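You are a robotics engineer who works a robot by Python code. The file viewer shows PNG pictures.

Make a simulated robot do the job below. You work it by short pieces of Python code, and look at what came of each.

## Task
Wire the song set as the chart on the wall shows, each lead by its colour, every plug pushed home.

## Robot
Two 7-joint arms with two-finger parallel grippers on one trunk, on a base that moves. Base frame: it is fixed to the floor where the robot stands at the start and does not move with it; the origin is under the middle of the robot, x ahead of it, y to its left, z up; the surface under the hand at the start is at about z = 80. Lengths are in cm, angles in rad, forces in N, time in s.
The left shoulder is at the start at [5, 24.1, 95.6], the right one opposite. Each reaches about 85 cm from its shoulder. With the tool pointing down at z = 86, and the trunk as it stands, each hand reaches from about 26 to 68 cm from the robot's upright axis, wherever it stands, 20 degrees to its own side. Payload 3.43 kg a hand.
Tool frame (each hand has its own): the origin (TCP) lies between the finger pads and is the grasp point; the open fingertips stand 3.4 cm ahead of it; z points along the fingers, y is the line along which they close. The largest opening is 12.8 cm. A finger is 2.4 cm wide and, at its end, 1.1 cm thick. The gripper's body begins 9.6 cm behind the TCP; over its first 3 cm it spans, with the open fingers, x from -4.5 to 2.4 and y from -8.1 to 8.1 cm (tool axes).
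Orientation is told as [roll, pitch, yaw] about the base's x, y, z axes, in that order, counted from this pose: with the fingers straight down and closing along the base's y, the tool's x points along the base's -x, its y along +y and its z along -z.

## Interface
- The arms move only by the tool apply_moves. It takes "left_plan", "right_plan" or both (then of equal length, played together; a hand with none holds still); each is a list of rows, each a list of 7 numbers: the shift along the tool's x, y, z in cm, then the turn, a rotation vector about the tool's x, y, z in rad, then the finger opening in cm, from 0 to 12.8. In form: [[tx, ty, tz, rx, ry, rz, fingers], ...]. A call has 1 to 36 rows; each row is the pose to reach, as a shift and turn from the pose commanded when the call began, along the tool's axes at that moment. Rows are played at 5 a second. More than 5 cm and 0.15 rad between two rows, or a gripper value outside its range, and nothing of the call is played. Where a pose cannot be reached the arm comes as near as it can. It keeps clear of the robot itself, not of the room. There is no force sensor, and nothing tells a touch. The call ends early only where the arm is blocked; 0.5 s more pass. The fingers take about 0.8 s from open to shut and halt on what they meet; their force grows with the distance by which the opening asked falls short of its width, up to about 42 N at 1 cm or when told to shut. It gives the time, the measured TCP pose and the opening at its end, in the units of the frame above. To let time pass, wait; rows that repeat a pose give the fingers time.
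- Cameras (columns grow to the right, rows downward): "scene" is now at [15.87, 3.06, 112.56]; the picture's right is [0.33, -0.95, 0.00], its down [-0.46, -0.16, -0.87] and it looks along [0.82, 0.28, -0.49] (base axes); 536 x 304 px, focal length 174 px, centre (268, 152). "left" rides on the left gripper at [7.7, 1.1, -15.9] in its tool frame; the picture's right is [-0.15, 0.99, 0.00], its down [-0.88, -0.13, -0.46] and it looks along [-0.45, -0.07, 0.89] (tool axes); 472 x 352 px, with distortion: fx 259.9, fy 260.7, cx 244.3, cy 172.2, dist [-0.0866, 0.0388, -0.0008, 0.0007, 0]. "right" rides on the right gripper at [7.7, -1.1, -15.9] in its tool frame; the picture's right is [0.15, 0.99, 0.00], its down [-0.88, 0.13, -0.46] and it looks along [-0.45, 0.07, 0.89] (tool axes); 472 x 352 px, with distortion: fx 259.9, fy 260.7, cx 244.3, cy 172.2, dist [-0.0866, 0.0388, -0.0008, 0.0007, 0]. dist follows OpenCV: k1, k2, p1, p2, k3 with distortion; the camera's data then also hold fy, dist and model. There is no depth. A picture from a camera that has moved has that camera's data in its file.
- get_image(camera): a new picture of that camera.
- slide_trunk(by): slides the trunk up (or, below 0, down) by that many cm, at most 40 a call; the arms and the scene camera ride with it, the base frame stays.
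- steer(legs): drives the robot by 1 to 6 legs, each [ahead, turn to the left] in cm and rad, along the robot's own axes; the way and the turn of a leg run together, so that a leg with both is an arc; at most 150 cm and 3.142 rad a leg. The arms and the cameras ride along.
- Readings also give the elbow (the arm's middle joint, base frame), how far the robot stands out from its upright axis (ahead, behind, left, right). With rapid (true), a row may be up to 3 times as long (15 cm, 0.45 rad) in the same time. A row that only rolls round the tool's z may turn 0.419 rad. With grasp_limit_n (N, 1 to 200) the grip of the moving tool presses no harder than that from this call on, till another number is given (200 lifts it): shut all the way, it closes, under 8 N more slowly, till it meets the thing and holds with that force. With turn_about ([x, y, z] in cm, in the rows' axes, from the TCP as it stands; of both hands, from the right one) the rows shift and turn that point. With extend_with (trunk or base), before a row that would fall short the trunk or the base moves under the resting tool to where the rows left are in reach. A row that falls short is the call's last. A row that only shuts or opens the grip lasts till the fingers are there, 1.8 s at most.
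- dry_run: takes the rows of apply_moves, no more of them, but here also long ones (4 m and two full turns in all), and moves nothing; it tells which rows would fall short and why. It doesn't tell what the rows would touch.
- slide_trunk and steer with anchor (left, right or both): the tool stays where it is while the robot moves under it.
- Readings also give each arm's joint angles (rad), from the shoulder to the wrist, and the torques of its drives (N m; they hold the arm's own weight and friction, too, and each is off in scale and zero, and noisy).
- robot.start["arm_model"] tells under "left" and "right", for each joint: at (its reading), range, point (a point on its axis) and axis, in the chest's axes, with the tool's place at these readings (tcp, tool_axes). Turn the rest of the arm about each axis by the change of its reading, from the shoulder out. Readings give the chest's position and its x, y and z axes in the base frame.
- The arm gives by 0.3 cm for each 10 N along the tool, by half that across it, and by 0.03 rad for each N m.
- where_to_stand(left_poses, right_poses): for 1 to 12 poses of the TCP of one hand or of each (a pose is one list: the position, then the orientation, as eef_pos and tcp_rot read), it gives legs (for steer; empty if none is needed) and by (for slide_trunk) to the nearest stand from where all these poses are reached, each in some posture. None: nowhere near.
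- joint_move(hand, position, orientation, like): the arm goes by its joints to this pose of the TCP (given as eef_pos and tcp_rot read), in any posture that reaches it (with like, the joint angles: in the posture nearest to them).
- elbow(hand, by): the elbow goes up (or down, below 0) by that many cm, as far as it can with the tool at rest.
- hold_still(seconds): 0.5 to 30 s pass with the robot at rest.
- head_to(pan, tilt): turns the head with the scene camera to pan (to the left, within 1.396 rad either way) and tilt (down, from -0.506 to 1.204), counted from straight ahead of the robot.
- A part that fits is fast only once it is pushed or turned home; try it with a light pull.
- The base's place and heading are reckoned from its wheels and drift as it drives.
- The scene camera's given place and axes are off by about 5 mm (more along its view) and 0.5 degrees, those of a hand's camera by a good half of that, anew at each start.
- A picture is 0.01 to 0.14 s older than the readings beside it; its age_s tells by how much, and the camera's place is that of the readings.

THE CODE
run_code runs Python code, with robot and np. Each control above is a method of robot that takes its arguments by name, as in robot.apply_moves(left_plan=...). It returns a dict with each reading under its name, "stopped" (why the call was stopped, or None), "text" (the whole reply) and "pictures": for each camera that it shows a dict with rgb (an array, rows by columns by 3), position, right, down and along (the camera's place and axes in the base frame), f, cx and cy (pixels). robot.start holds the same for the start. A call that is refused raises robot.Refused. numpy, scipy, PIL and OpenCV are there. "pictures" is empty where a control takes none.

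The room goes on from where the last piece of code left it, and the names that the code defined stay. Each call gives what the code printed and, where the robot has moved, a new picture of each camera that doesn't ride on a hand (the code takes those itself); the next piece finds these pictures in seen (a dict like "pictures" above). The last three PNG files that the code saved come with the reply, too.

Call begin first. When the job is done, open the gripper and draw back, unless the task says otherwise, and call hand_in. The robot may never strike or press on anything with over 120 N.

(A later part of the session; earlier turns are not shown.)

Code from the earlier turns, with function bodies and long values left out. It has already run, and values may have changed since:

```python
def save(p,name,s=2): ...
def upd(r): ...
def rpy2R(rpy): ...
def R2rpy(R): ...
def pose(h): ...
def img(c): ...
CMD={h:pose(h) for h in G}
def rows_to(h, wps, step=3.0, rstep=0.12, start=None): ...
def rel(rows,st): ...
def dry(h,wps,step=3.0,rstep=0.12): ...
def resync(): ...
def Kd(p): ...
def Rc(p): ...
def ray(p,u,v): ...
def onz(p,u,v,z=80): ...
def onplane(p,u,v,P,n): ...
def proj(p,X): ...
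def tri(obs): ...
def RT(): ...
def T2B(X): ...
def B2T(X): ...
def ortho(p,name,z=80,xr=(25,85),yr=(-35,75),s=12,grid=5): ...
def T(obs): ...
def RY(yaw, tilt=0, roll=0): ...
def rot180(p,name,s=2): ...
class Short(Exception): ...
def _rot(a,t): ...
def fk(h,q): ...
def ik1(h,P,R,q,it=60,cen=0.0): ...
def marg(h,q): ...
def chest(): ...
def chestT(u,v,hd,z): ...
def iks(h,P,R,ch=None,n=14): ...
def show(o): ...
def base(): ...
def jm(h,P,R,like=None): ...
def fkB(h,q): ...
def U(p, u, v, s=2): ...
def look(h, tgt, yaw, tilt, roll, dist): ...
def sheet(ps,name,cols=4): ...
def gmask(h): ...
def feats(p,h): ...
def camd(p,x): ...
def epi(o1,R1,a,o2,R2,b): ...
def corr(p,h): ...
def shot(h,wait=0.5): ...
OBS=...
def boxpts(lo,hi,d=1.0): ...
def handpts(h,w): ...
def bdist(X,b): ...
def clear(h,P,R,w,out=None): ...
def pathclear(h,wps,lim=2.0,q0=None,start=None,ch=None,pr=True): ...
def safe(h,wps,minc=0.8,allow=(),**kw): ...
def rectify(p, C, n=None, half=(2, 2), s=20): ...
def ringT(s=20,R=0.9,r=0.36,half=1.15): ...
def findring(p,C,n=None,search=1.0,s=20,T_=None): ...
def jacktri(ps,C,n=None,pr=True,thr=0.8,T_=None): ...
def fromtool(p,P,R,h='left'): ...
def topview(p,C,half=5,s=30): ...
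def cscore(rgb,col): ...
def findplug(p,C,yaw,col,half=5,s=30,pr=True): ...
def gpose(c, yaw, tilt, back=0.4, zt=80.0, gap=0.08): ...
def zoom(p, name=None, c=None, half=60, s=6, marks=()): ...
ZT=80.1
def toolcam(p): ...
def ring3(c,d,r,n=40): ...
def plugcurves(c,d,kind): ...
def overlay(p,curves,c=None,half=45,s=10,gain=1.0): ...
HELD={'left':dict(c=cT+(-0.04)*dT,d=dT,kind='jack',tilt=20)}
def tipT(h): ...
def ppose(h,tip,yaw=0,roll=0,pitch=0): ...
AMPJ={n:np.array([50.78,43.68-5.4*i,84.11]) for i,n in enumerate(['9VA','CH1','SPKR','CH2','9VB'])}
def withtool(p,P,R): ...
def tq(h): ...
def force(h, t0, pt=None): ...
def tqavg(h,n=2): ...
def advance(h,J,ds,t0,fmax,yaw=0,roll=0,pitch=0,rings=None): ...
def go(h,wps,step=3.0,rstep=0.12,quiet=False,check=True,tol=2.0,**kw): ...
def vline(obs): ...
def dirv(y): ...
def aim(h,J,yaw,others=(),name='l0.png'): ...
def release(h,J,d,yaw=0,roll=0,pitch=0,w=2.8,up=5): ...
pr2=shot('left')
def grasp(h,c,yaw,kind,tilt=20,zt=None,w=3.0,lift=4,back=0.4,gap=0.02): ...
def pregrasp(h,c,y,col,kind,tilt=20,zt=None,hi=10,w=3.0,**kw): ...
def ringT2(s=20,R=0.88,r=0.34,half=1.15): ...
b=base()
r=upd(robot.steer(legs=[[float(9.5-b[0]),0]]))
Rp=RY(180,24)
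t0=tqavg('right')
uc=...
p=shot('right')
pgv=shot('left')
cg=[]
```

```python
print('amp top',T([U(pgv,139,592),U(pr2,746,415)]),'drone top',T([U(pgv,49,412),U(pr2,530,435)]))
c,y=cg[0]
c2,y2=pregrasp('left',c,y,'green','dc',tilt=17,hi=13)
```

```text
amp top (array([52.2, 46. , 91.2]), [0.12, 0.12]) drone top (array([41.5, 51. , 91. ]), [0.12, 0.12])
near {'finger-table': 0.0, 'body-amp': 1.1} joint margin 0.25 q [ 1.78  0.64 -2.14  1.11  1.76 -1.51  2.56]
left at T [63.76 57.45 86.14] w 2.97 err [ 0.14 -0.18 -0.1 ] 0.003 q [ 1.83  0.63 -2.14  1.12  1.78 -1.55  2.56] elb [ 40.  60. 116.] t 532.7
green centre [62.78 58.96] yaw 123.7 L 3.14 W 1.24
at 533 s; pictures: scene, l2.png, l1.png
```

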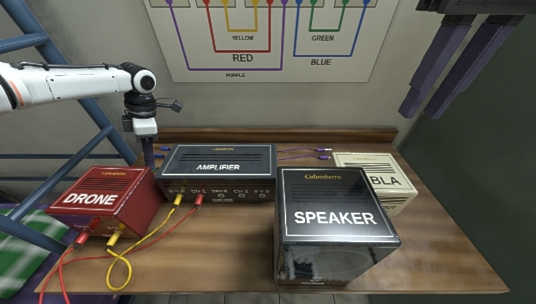

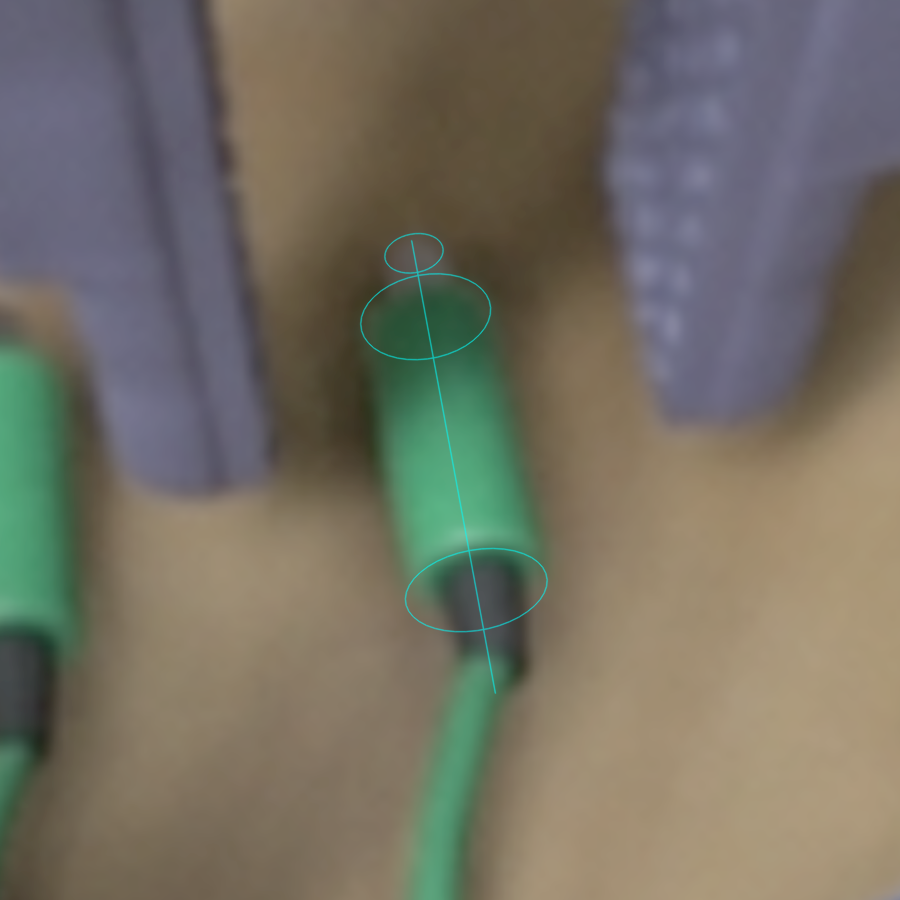

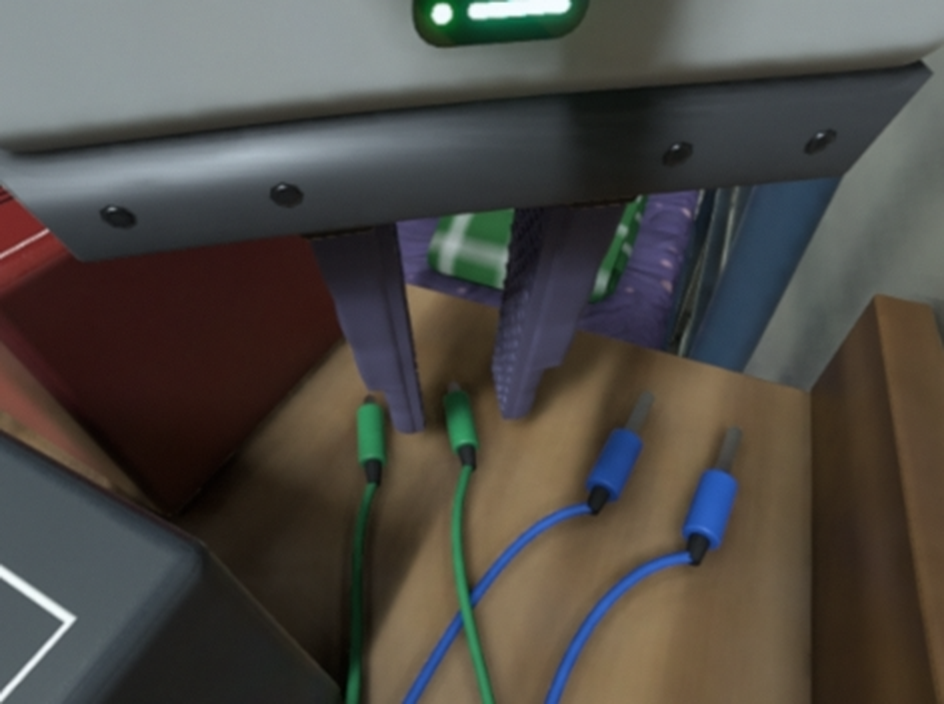

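```python
OBS['amp'][1][2]=91.3; OBS['drone'][1][2]=91.5
pre5,pg5=grasp('left',c2,y2,'dc',tilt=20)
safe('left',[(T2B([64,55,98]),RY(110,15))],step=1.5); p=shot('left'); rot180(p,'l1.png')
```

```text
touch [(0.25, 0.4), (0.15, -0.0), (0.05, -0.0), (-0.05, 2.6)] table at 80.15
left at T [63.64 57.57 87.69] w 0.98 err [-0.1   0.05 -0.09] 0.005 q [ 1.85  0.6  -2.15  1.09  1.78 -1.61  2.55] elb [ 40.  60. 117.] t 544.5
left at T [63.83 54.91 97.81] w 0.98 err [-0.17 -0.09 -0.19] 0.007 q [ 2.04  0.63 -2.07  1.18  1.81 -1.72  2.36] elb [ 38.  60. 121.] t 546.9
at 547 s; pictures: scene, l0.png, l1.png
```

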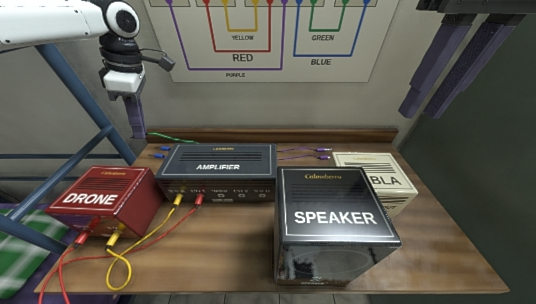

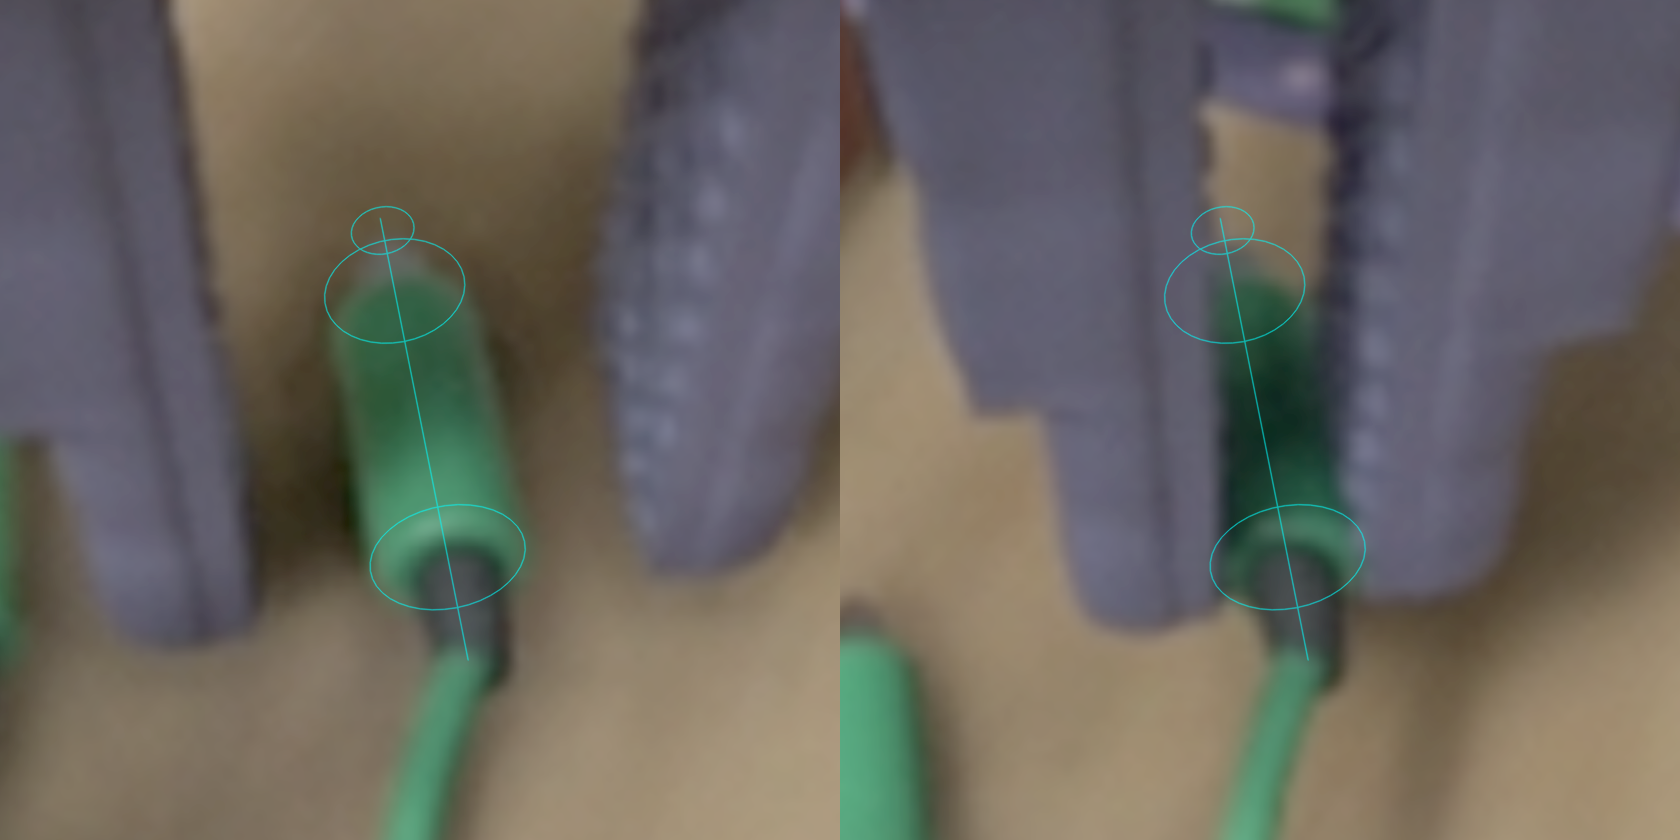

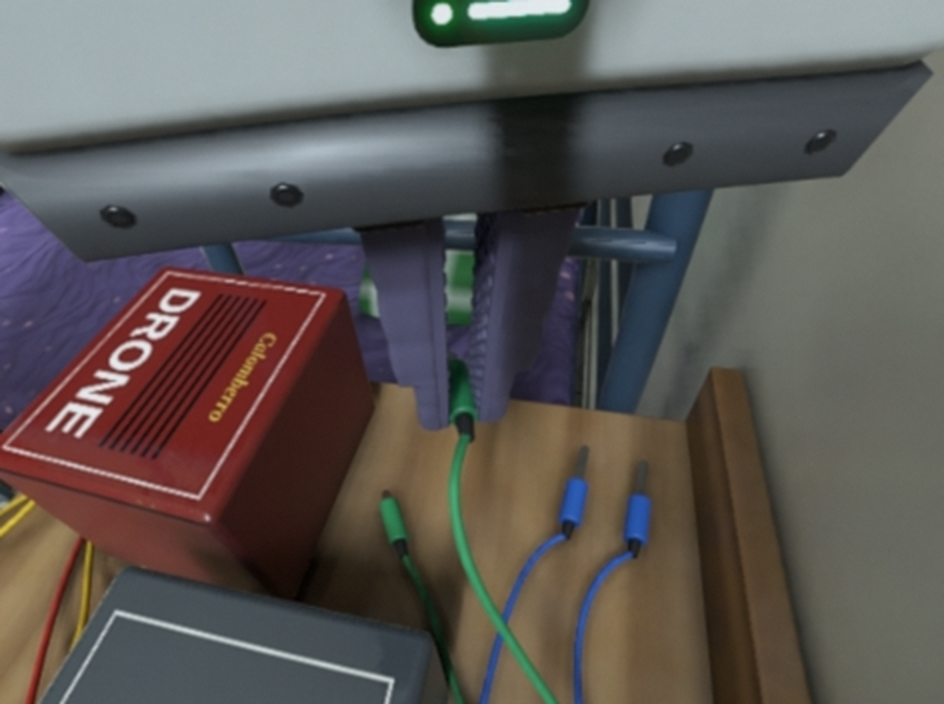

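```python
HELD['left']['c']=HELD['left']['c']-0.40*HELD['left']['d']
safe('left',[(T2B([64,50,102]),RY(70,15))],step=1.5)
r=upd(robot.slide_trunk(by=10)); resync(); print(B2T(pose('left')[0]),B2T(r['left_elbow']))
upd(robot.head_to(pan=0.4,tilt=0.5)); save(img('scene'),'s1.png',2)
safe('left',[(T2B([65,53,122]),RY(30,25))],step=1.0); save(img('scene'),'s2.png',2)
safe('left',[(T2B([63,51,136]),RY(15,35))],step=1.0); upd(robot.hold_still(seconds=1.5)); ps=img('scene'); save(ps,'s3.png',2)
```

```text
left at T [ 63.93  49.92 101.83] w 0.97 err [-0.07 -0.08 -0.17] 0.005 q [ 2.12  0.65 -1.98  1.38  1.75 -1.68  1.86] elb [ 37.  61. 123.] t 549.0
[ 63.90935119  49.99149658 111.83      ] [ 36.48991445  60.75566347 133.        ]
left at T [ 65.03  53.09 122.01] w 0.97 err [0.03 0.09 0.01] 0.008 q [ 2.29  0.79 -1.89  1.46  1.64 -1.64  1.11] elb [ 32.  64. 135.] t 555.0
left at T [ 63.01  50.87 136.13] w 0.97 err [ 0.01 -0.13  0.13] 0.004 q [ 2.48  0.73 -1.78  1.34  1.68 -1.71  0.8 ] elb [ 30.  63. 139.] t 559.9
at 562 s; pictures: scene, s1.png, s2.png, s3.png
```

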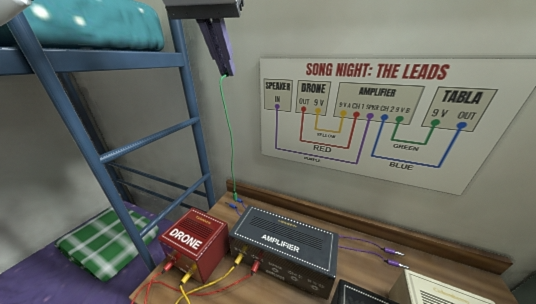

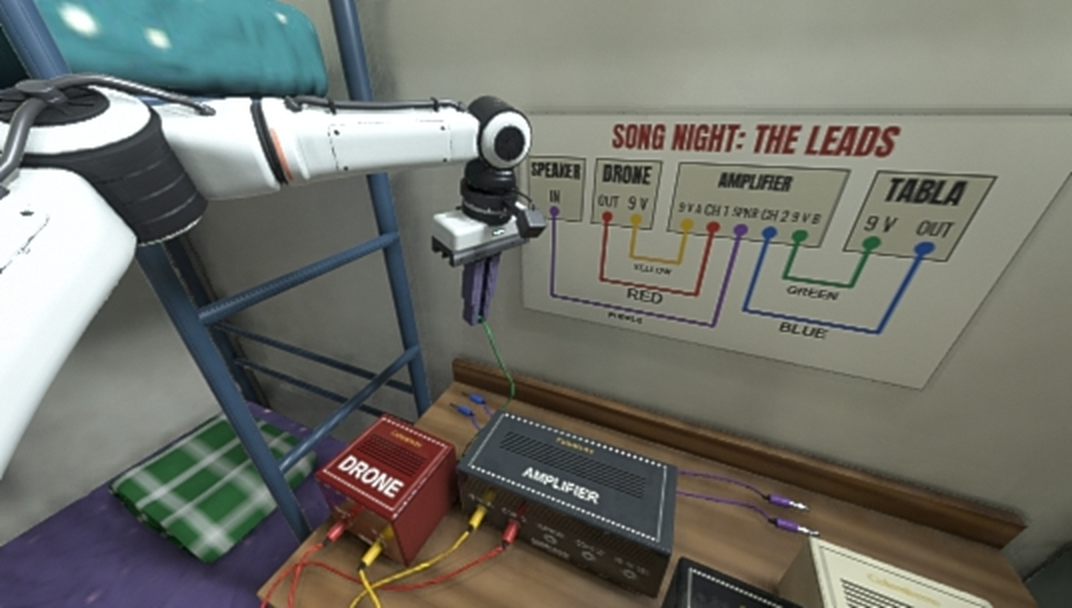

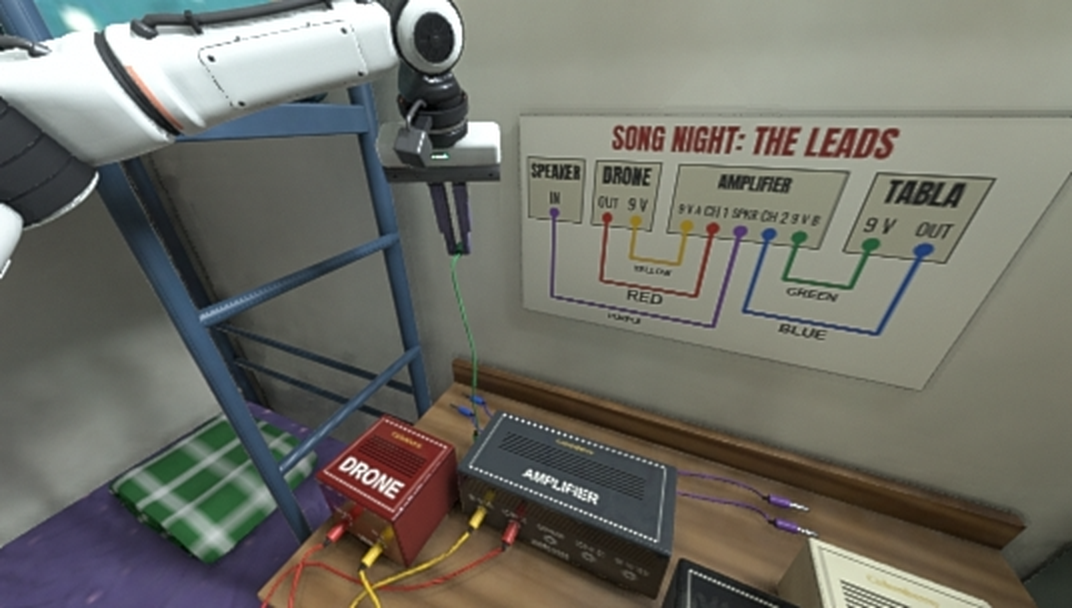

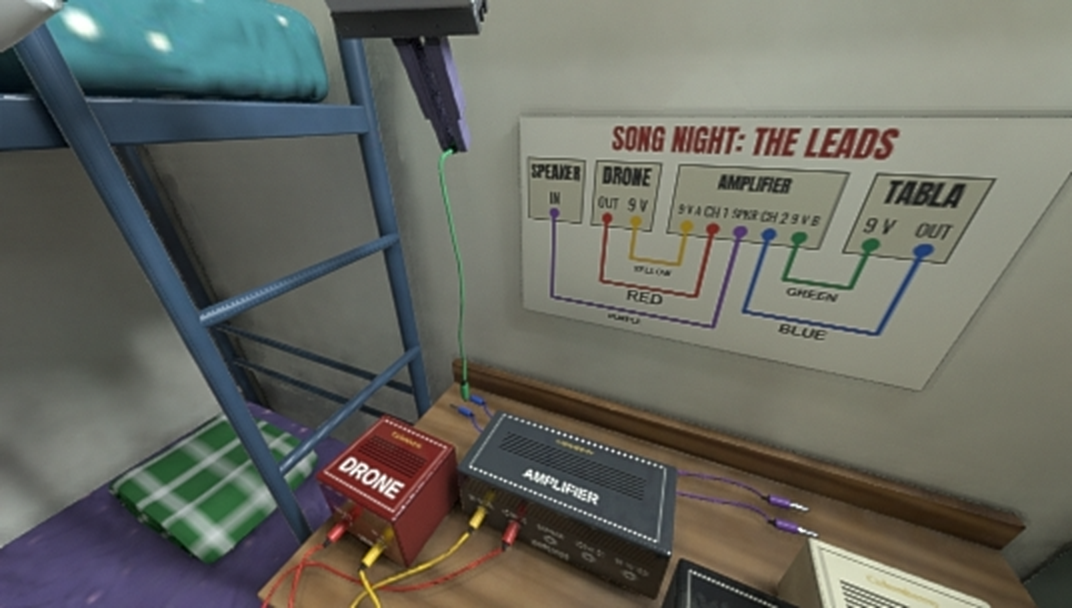

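```python
print(B2T(onplane(ps,465/2,402/2,T2B([61.5,0,0]),RT()[:,0])))
safe('right',[(T2B([48,-15,114]),RY(0,0),3.0)])
wp=[(T2B([62,30,136]),RY(-10,38)),(T2B([64,9,135]),RY(-25,42))]
pathclear('left',wp); safe('left',wp,step=1.5)
upd(robot.head_to(pan=-0.1,tilt=0.65)); upd(robot.hold_still(seconds=3)); ps=img('scene'); save(ps,'s3.png',3)
```

```text
[61.5        51.85111078 93.63378989]
Traceback (most recent call last):
  File "code85", line 3, in <module>
    safe('right',[(T2B([48,-15,114]),RY(0,0),3.0)])
    ~~~~^^^^^^^^^^^^^^^^^^^^^^^^^^^^^^^^^^^^^^^^^^^
  File "code28", line 46, in safe
    if bad: raise Short('too near '+str(bad))
            ^^^^^^^^^^^^^^^^^^^^^^^^^^^^^^^^^
Short: too near {'arm-cupb': -0.1}
at 562 s; pictures: none, as the robot has not moved
```

```python
for P in ([40,-8,110],[44,-9,110],[40,-10,106],[38,-6,108]): print(P); pathclear('right',[(T2B(P),RY(0,0),3.0)],lim=6)
safe('right',[(T2B([40,-8,110]),RY(0,0),3.0)],minc=2)
wp=[(T2B([62,30,136]),RY(-10,38)),(T2B([64,9,135]),RY(-25,42))]
pathclear('left',wp); safe('left',wp,step=1.5)
upd(robot.head_to(pan=-0.1,tilt=0.65)); upd(robot.hold_still(seconds=3)); ps=img('scene'); save(ps,'s3.png',3)
```

```text
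[40, -8, 110]
near {'arm-cupb': 1.4} joint margin 0.23 q [ 2.67  1.14 -2.26  2.28  2.09 -1.58  0.99]
[44, -9, 110]
near {'arm-cupb': 0.7} joint margin 0.29 q [ 2.6   1.08 -2.27  2.14  2.06 -1.56  0.89]
[40, -10, 106]
near {'arm-cupb': 1.0} joint margin 0.18 q [ 2.62  1.24 -2.34  2.33  1.95 -1.56  0.96]
[38, -6, 108]
near {'arm-cupb': 1.3} joint margin 0.13 q [ 2.66  1.11 -2.27  2.39  2.09 -1.5   1.09]
Traceback (most recent call last):
  File "code86", line 3, in <module>
    safe('right',[(T2B([40,-8,110]),RY(0,0),3.0)],minc=2)
    ~~~~^^^^^^^^^^^^^^^^^^^^^^^^^^^^^^^^^^^^^^^^^^^^^^^^^
  File "code28", line 46, in safe
    if bad: raise Short('too near '+str(bad))
            ^^^^^^^^^^^^^^^^^^^^^^^^^^^^^^^^^
Short: too near {'arm-cupb': 1.4}
at 562 s; pictures: none, as the robot has not moved
```

```python
pathclear('right',[(T2B([40,0,111]),RY(0,0),3.0)],lim=6)
safe('right',[(T2B([40,0,111]),RY(0,0),3.0)],minc=2)
wp=[(T2B([62,30,136]),RY(-10,38)),(T2B([64,9,135]),RY(-30,40))]
pathclear('left',wp); safe('left',wp,step=1.5)
upd(robot.head_to(pan=-0.1,tilt=0.65)); upd(robot.hold_still(seconds=3)); ps=img('scene'); save(ps,'s3.png',3)
```

```text
near {'finger-speaker': 5.4, 'arm-cupb': 2.5} joint margin 0.26 q [ 2.61  0.84 -2.16  2.26  2.23 -1.4   1.15]
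right at T [3.9990e+01 1.1000e-01 1.1108e+02] w 3.0 err [-0.01  0.11  0.08] 0.002 q [ 2.54  0.86 -2.08  2.25  2.21 -1.44  1.18] elb [ 27. -27. 137.] t 564.6
near {} joint margin 0.30 q [ 2.3  -0.03 -1.55  0.95  1.82 -1.37  0.56]
left at T [ 63.77   8.95 135.11] w 0.97 err [-0.23 -0.05  0.11] 0.009 q [ 2.3  -0.03 -1.54  0.96  1.82 -1.36  0.56] elb [ 37.  41. 141.] t 571.2
at 576 s; pictures: scene, s3.png
```

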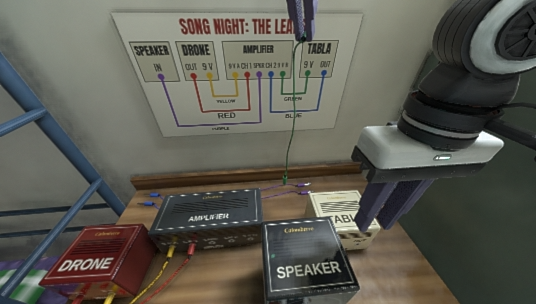

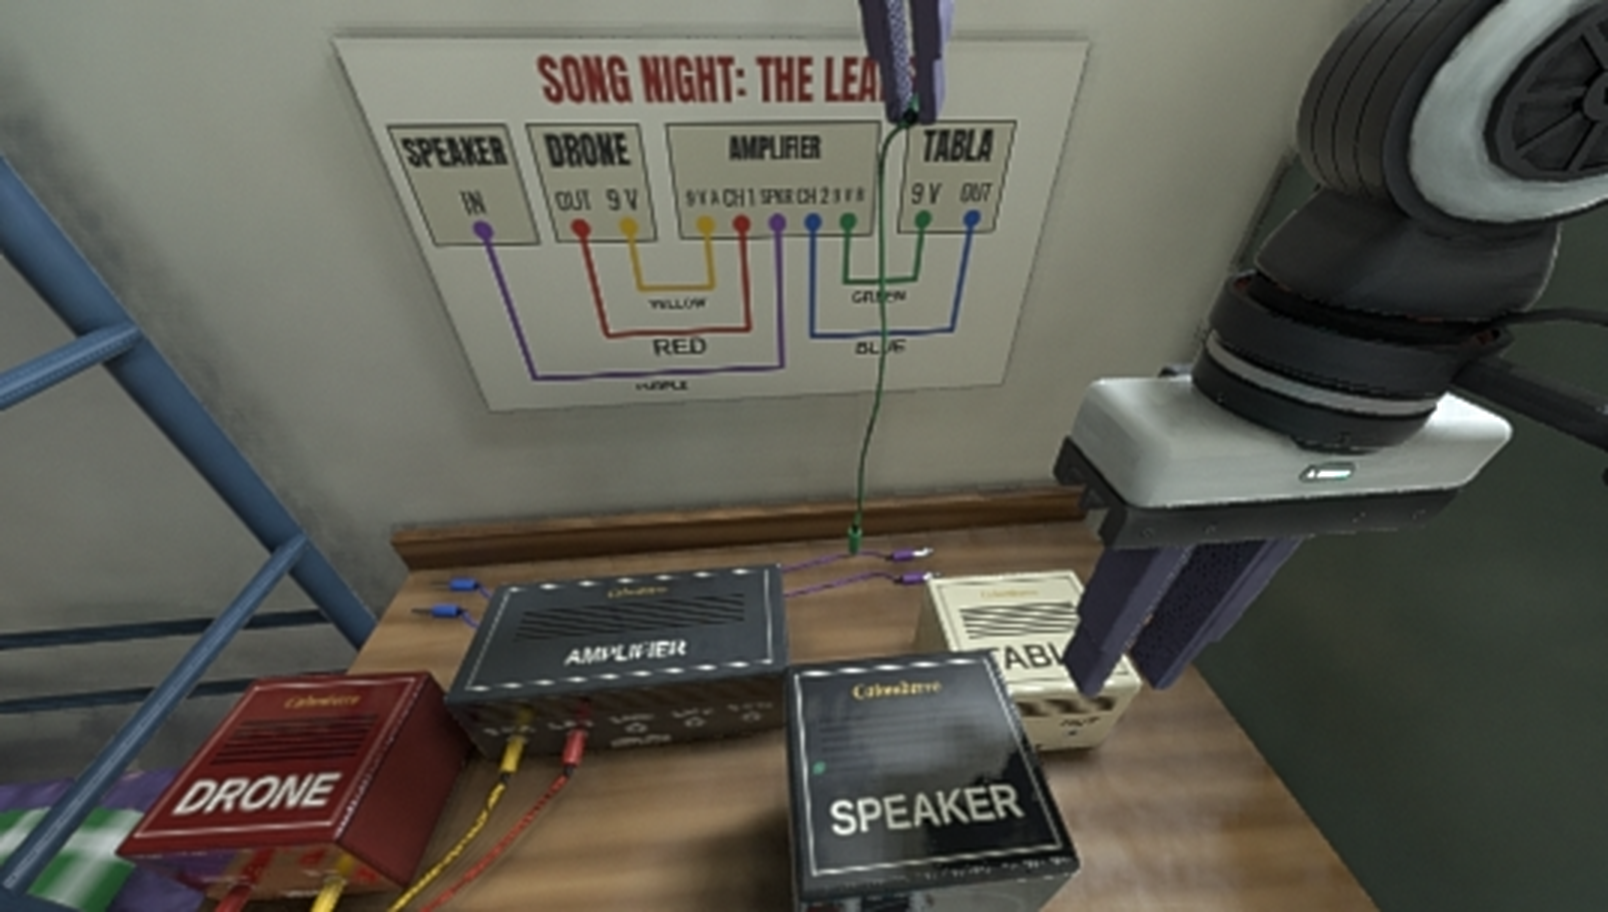

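```python
safe('left',[(T2B([66,9,135]),RY(-30,40))],step=1.0)
r=upd(robot.slide_trunk(by=-9,anchor='right')); resync(); print(r['stopped'],B2T(pose('left')[0]),B2T(pose('right')[0]),B2T(r['right_elbow']))
upd(robot.hold_still(seconds=1.5))
safe('left',[(T2B([66,9,122.5]),RY(-25,35)),(T2B([63,9.5,118.5]),RY(-20,32)),(T2B([58,11.5,113]),RY(-15,28))],step=0.8)
upd(robot.hold_still(seconds=1)); p=shot('left'); rot180(p,'l1.png')
```

```text
left at T [ 65.76   8.97 135.21] w 0.97 err [-0.24 -0.03  0.21] 0.009 q [ 2.27 -0.07 -1.54  0.85  1.81 -1.37  0.49] elb [ 38.  40. 140.] t 576.8
None [ 65.72209213   9.07384183 126.28      ] [ 39.97199749   0.12456668 111.15      ] [ 25.20670866 -25.66974753 130.61      ]
left at T [ 57.99  11.45 112.82] w 0.97 err [-0.01 -0.05 -0.18] 0.003 q [ 2.26  0.04 -1.68  1.38  1.83 -1.4   1.09] elb [ 39.  43. 130.] t 586.4
at 588 s; pictures: scene, l1.png
```

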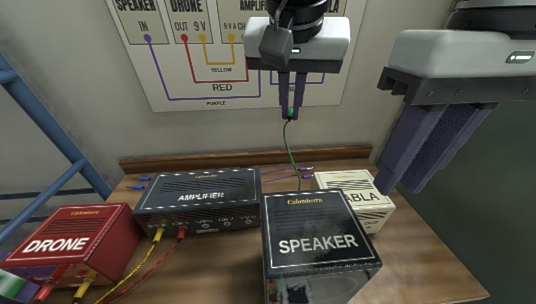

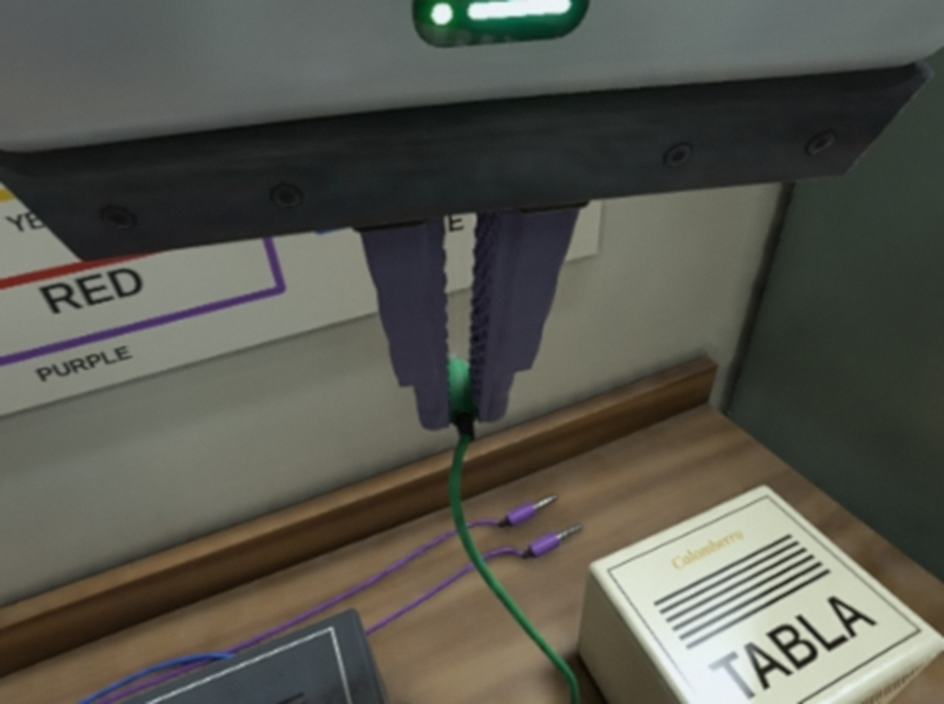

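```python
safe('left',[(T2B([58,11.5,113]),RY(-15,3))],step=0.8); p=shot('left'); rot180(p,'l1.png'); ortho(p,'l0.png',z=80.7,xr=(44,78),yr=(-8,30),s=20)
```

```text
left at T [ 57.93  11.52 112.91] w 0.97 err [-0.07  0.02 -0.09] 0.008 q [ 2.13 -0.23 -1.63  0.69  2.04 -1.83  0.71] elb [ 40.  34. 127.] t 589.4
at 590 s; pictures: scene, l1.png, l0.png
```

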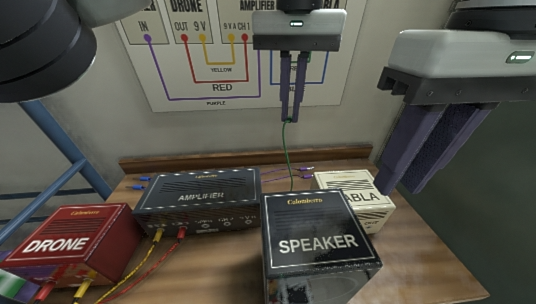

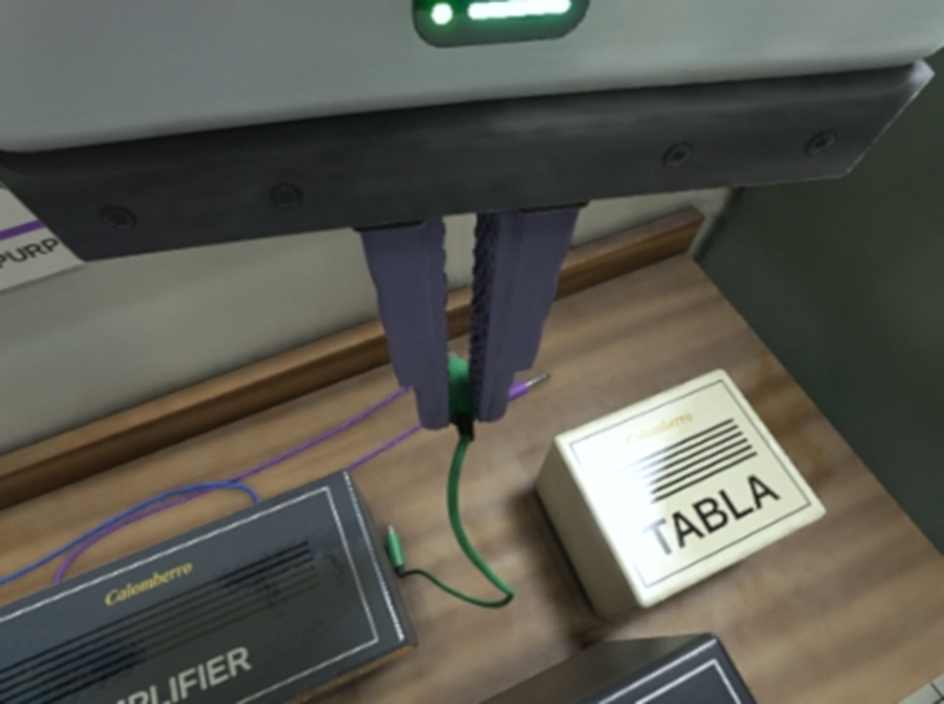

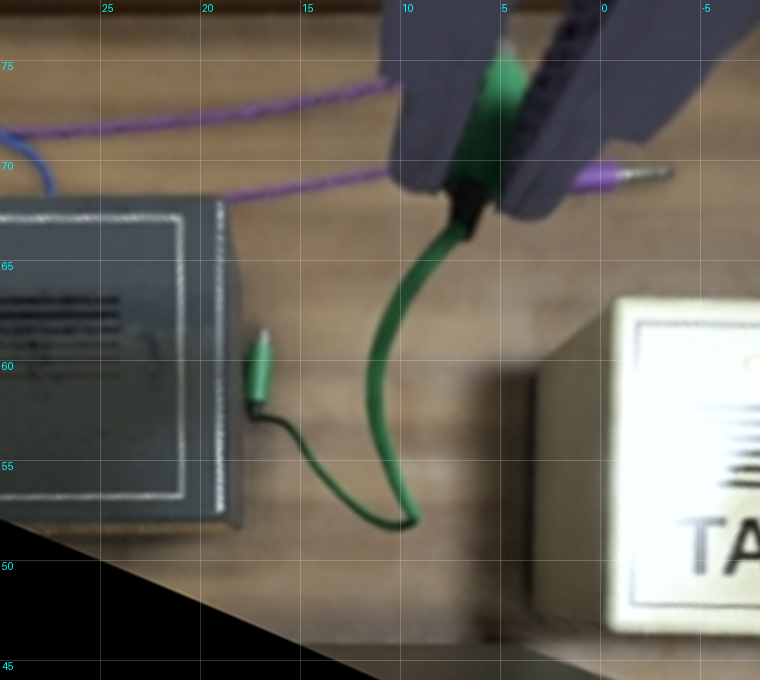

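```python
safe('right',[(T2B([38,-12,106]),RY(0,0),3.0)],minc=2)
safe('left',[(T2B([61,9,119]),RY(-30,25)),(T2B([66,6,121.5]),RY(-35,35))],step=0.8); upd(robot.hold_still(seconds=1))
save(img('scene'),'s1.png',2)
safe('left',[(T2B([58,7,120]),RY(-25,20)),(T2B([51,8.5,117]),RY(-15,10))],step=0.8)
upd(robot.hold_still(seconds=1)); p=shot('left'); rot180(p,'l1.png'); ortho(p,'l0.png',z=80.7,xr=(44,78),yr=(-8,30),s=20)
```

```text
right at T [ 38.17 -11.73 106.16] w 3.0 err [0.17 0.27 0.16] 0.0 q [ 2.63  1.29 -2.01  2.21  2.15 -1.87  0.95] elb [ 21. -34. 120.] t 591.3
left at T [ 65.85   6.16 121.43] w 0.97 err [-0.15  0.16 -0.07] 0.007 q [ 2.19 -0.16 -1.55  0.76  1.83 -1.37  0.4 ] elb [ 39.  37. 128.] t 595.1
Traceback (most recent call last):
  File "code90", line 5, in <module>
    safe('left',[(T2B([58,7,120]),RY(-25,20)),(T2B([51,8.5,117]),RY(-15,10))],step=0.8)
    ~~~~^^^^^^^^^^^^^^^^^^^^^^^^^^^^^^^^^^^^^^^^^^^^^^^^^^^^^^^^^^^^^^^^^^^^^^^^^^^^^^^
  File "code28", line 48, in safe
    return go(h,wps,**kw)
  File "code43", line 10, in go
    if 'every row is in reach' not in d['text']: raise Short('dry: '+d['text'][:500])
                                                 ^^^^^^^^^^^^^^^^^^^^^^^^^^^^^^^^^^^^
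Short: dry: left hand would fall short: row 10, 11, 12 (row 10: the arm would meet the robot's body; short by 0.7 cm and 0.017 rad; another posture of the arm reaches the last pose; with extend_with the robot looks for a place from which the rows are in reach)
at 596 s; pictures: scene, s1.png
```

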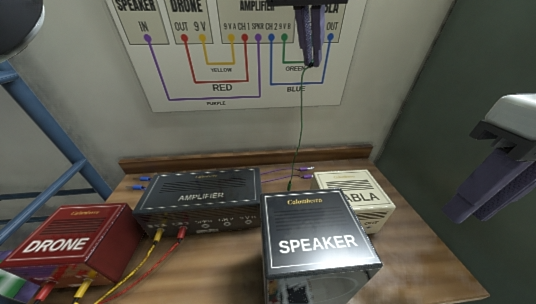

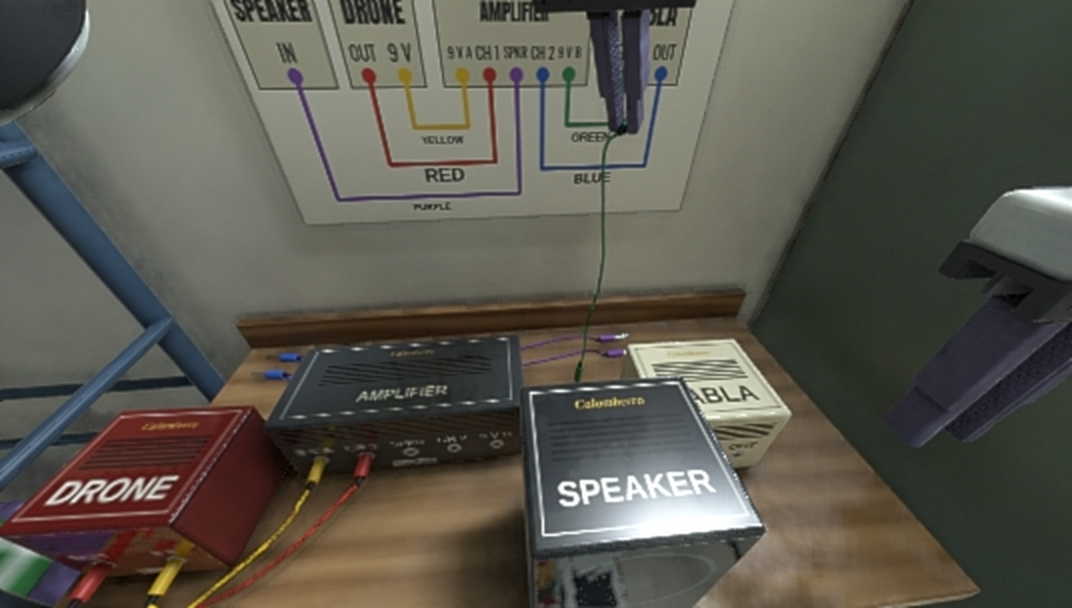

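```python
print(B2T(onz(img('scene'),578/2,380/2,80.3)))
safe('left',[(T2B([67.5,7,124]),RY(-40,40))],step=0.8); upd(robot.hold_still(seconds=3))
safe('left',[(T2B([67.5,7,122]),RY(-40,40)),(T2B([60,7.5,120.2]),RY(-42,35)),(T2B([53,9,117.5]),RY(-45,30))],step=0.8)
upd(robot.hold_still(seconds=1)); ps=img('scene'); save(ps,'s1.png',3)
```

```text
[64.01286549  7.43707871 80.3       ]
left at T [ 67.57   7.04 123.87] w 0.97 err [ 0.07  0.04 -0.13] 0.002 q [ 2.19 -0.11 -1.53  0.75  1.86 -1.31  0.26] elb [ 39.  38. 129.] t 597.7
left at T [ 52.97   8.83 117.29] w 0.97 err [-0.03 -0.17 -0.21] 0.005 q [ 2.25  0.13 -1.52  1.46  1.93 -1.34  0.64] elb [ 38.  46. 131.] t 605.9
at 608 s; pictures: scene, s1.png
```

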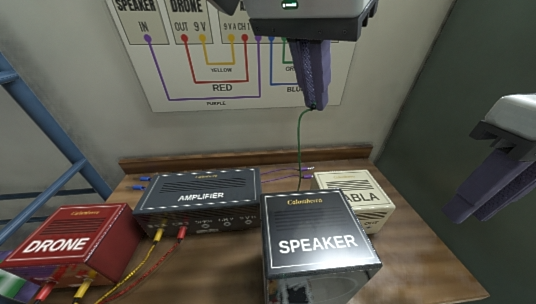

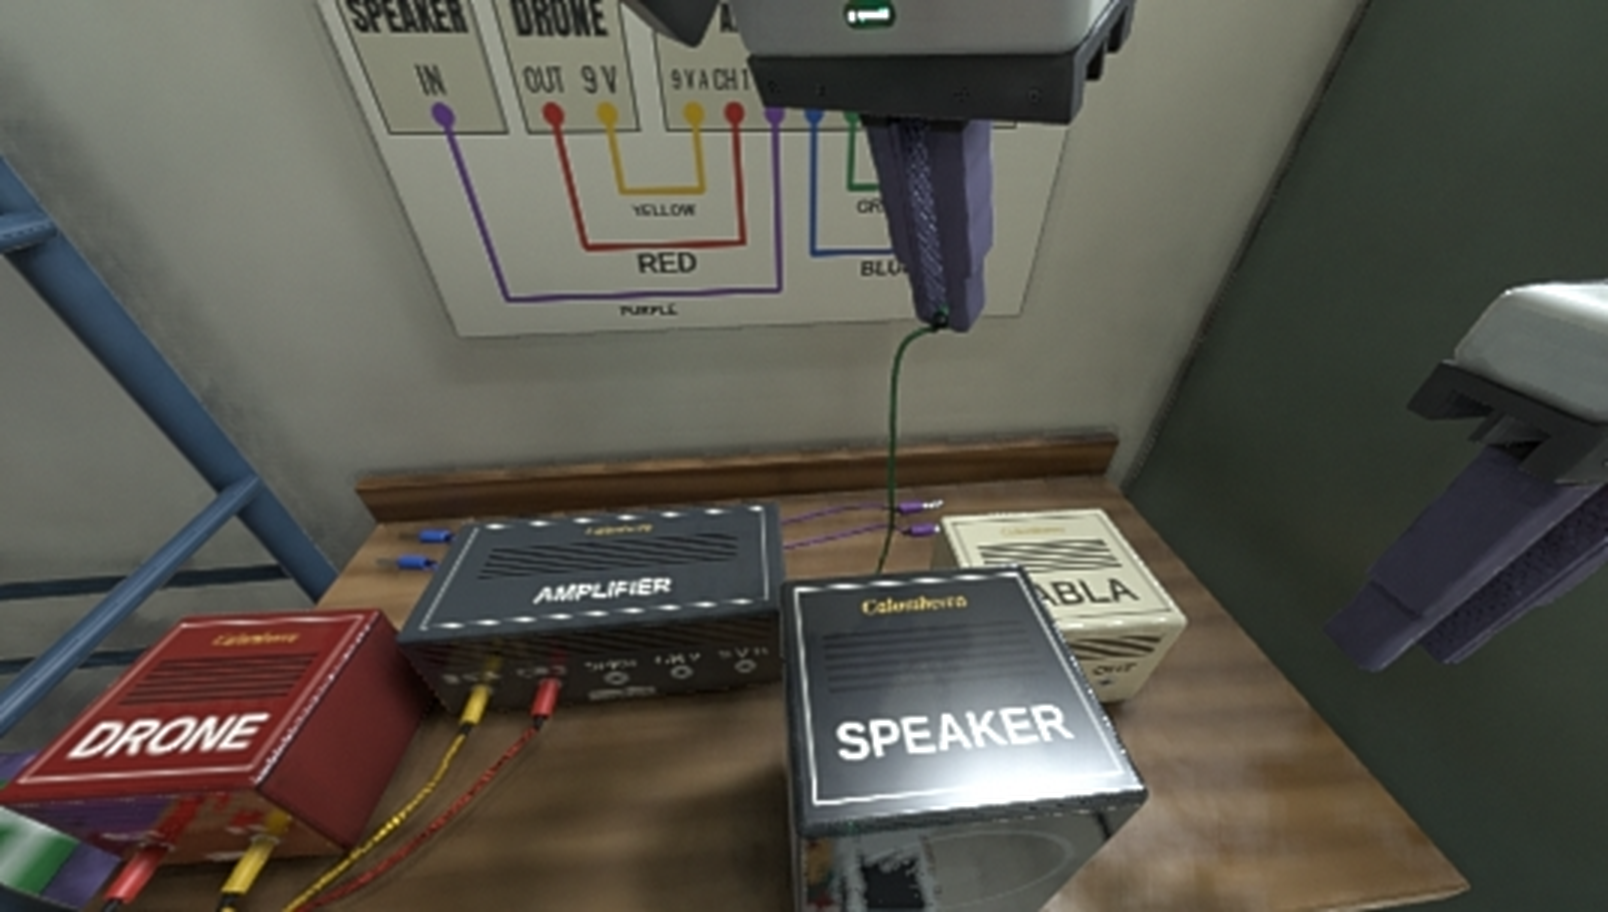

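```python
wp=[(T2B([36,-4,106]),RY(0,0),3.0),(T2B([50,-5,102]),RY(30,0),3.0),(T2B([64,-8,101]),RY(110,8),12.8)]
pathclear('right',wp,lim=5); dry('right',wp)
```

```text
near {'finger-speaker': 1.8, 'finger-tabla': 4.9, 'arm-cupb': -0.3} joint margin 0.16 q [ 1.98  0.69 -1.85  1.19  2.   -1.66 -1.44]
every row is in reach
at 610 s; pictures: scene
```

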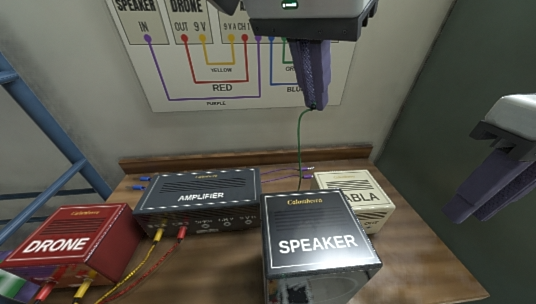

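```python
r=upd(robot.elbow(hand='right',by=10)); print(r['stopped'],B2T(r['right_elbow']),r['right_joint angles']); CMD['right']=(CMD['right'][0],CMD['right'][1])
pathclear('right',wp,lim=5)
```

```text
None [ 18.41704683 -33.23721688 122.51      ] [2.902, 1.227, -2.328, 2.211, 2.183, -1.78, 0.887]
near {'finger-speaker': 1.8, 'finger-tabla': 4.9, 'arm-cupb': 1.5} joint margin 0.07 q [ 2.06  0.66 -2.01  1.19  2.11 -1.6  -1.47]
at 611 s; pictures: scene
```

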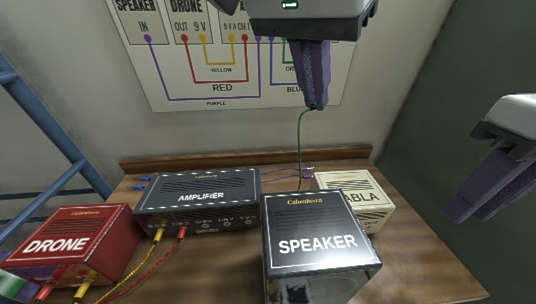

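```python
safe('left',[(T2B([50,14,114]),RY(-45,15)),(T2B([50,18,110]),RY(-45,5))],step=0.8)
upd(robot.hold_still(seconds=1)); p=shot('left'); rot180(p,'l1.png'); ortho(p,'l0.png',z=80.7,xr=(44,78),yr=(-8,30),s=20)
```

```text
left at T [ 50.01  17.9  109.89] w 0.97 err [ 0.01 -0.1  -0.11] 0.004 q [ 2.17  0.19 -1.6   1.49  2.11 -1.62  0.54] elb [ 40.  48. 129.] t 614.8
at 616 s; pictures: scene, l1.png, l0.png
```

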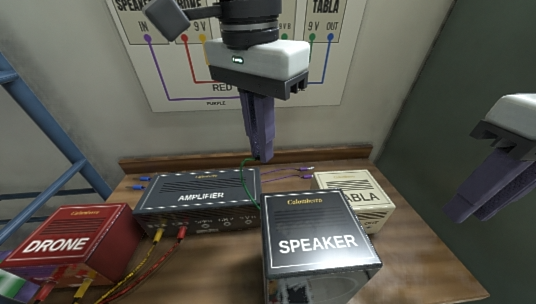

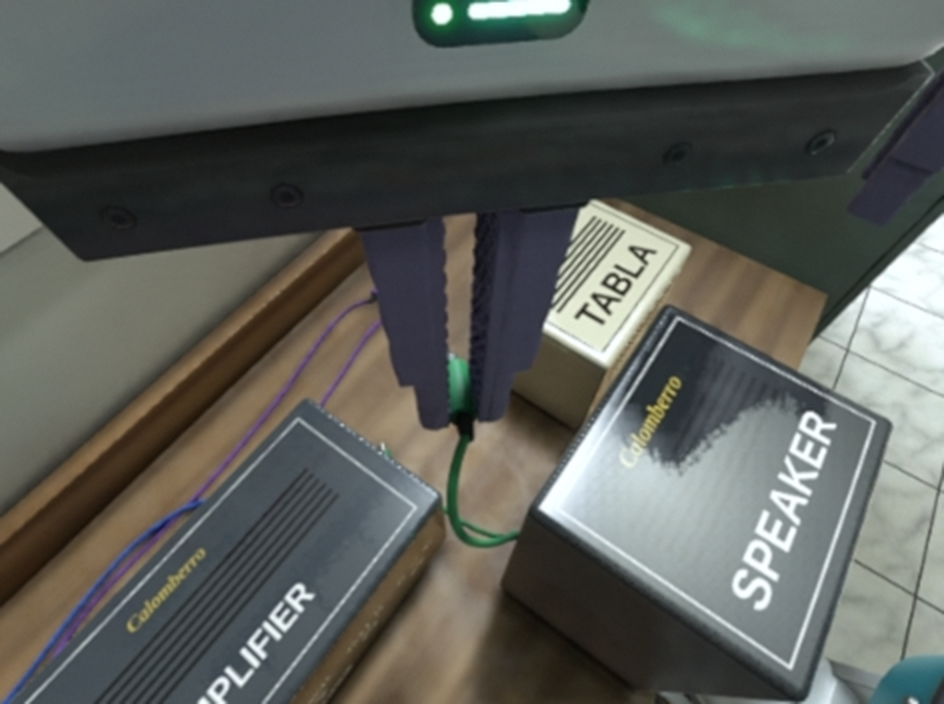

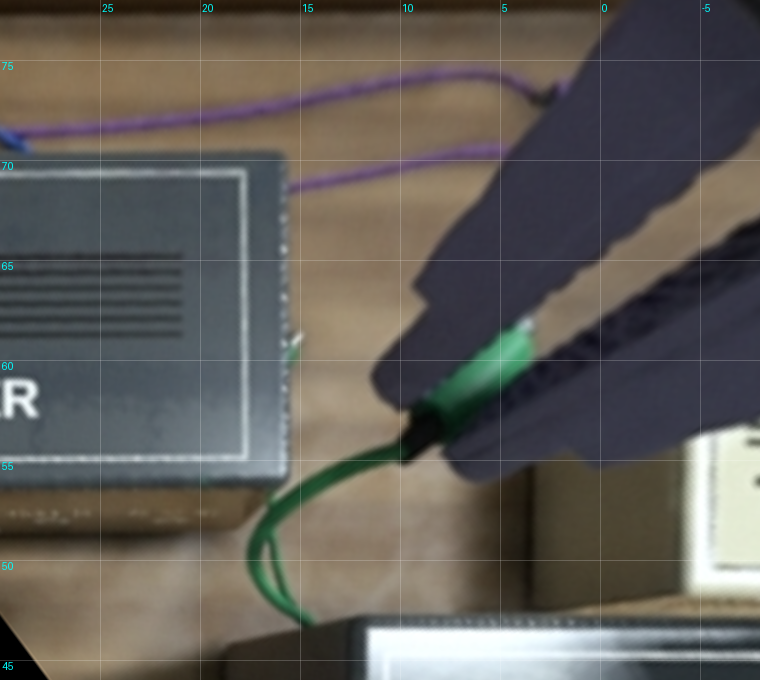

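```python
J=AMPJ['9VB']; RL=-32
for rl in (-25,-32,-38):
    for d in (-1.5,1.2):
        P,R=ppose('left',J+[d,0,0],0,rl); print(rl,d,{k:round(float(v),1) for k,v in clear('left',P,R,2.6).items() if v<3.5})
wp=[(T2B([48,26,104]),RY(-20,15,-15)),ppose('left',J+[-1.8,5,8],0,RL),ppose('left',J+[-1.8,3,1],0,RL)]
pathclear('left',wp+[ppose('left',J+[-1.5,0,0],0,RL),ppose('left',J+[1.2,0,0],0,RL)],lim=3)
```

```text
-25 -1.5 {('finger', 'speaker'): 0.9, ('finger', 'amp'): 2.7, ('finger', 'table'): 2.4, ('body', 'speaker'): 1.5}
-25 1.2 {('finger', 'speaker'): 2.0, ('finger', 'amp'): -0.0, ('finger', 'table'): 2.4, ('body', 'speaker'): 1.5, ('body', 'amp'): 2.4}
-32 -1.5 {('finger', 'speaker'): 1.0, ('finger', 'amp'): 2.7, ('finger', 'table'): 2.2, ('body', 'speaker'): 3.1}
-32 1.2 {('finger', 'speaker'): 2.2, ('finger', 'amp'): -0.0, ('finger', 'table'): 2.2, ('body', 'speaker'): 3.1, ('body', 'amp'): 1.4}
-38 -1.5 {('finger', 'speaker'): 1.1, ('finger', 'amp'): 2.7, ('finger', 'table'): 2.0}
-38 1.2 {('finger', 'speaker'): 2.5, ('finger', 'amp'): -0.0, ('finger', 'table'): 2.0, ('body', 'amp'): 1.3}
near {'finger-speaker': 1.7, 'finger-amp': -0.0, 'finger-table': 2.6, 'body-amp': 1.4, 'arm-ladder': 0.0} joint margin 0.02 q [ 1.72  0.78 -1.95  2.33  0.98 -0.79  1.9 ]
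at 616 s; pictures: none, as the robot has not moved
```

```python
safe('left',[(T2B([48,24,107]),RY(-30,15,-8))],step=1.0)
r=upd(robot.steer(legs=[[-11,0]],anchor='left')); resync(); print(r['stopped'],base(),B2T(pose('left')[0]),B2T(pose('right')[0]))
RL=-28
wp=[(T2B([47.5,26.5,101]),RY(-15,18,-18)),ppose('left',J+[-1.8,5,8],0,RL),ppose('left',J+[-1.8,4.5,1],0,RL)]
pathclear('left',wp+[ppose('left',J+[-1.2,0,0],0,RL),ppose('left',J+[1.0,0,0],0,RL)],lim=3)
safe('left',wp,step=1.0); p=shot('left'); pc=withtool(p,*CMD['left']); rot180(p,'l1.png')
for n,X in AMPJ.items():
    f,s=findring(pc,X); print(n,None if f is None else np.round(f-X,3),round(s,2))
```

```text
left at T [ 47.89  23.98 106.81] w 0.98 err [-0.11 -0.02 -0.19] 0.006 q [ 2.17  0.57 -1.63  1.94  2.03 -1.36  0.88] elb [ 37.  59. 126.] t 618.1
None [-1.7 19.8 -0.1] [ 47.76140645  23.91635745 106.82      ] [ 26.98682735 -11.880343   106.09      ]
near {'finger-speaker': 1.6, 'finger-amp': 0.2, 'finger-table': 2.7, 'body-speaker': 2.2, 'body-amp': 2.1} joint margin 0.43 q [ 1.72  0.64 -1.92  1.92  1.33 -0.74  1.48]
left at T [45.55 28.02 87.79] w 0.99 err [0.12 0.02 0.01] 0.002 q [ 1.75  0.82 -1.92  2.06  1.34 -0.77  1.43] elb [ 25.  65. 115.] t 626.3
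9VA [ 0.    -0.553 -0.898] 0.45
CH1 None 0
SPKR [ 0.    -0.305 -0.079] 0.97
CH2 None 0
9VB [ 0.    -0.253 -0.019] 0.64
at 627 s; pictures: scene, l1.png
```

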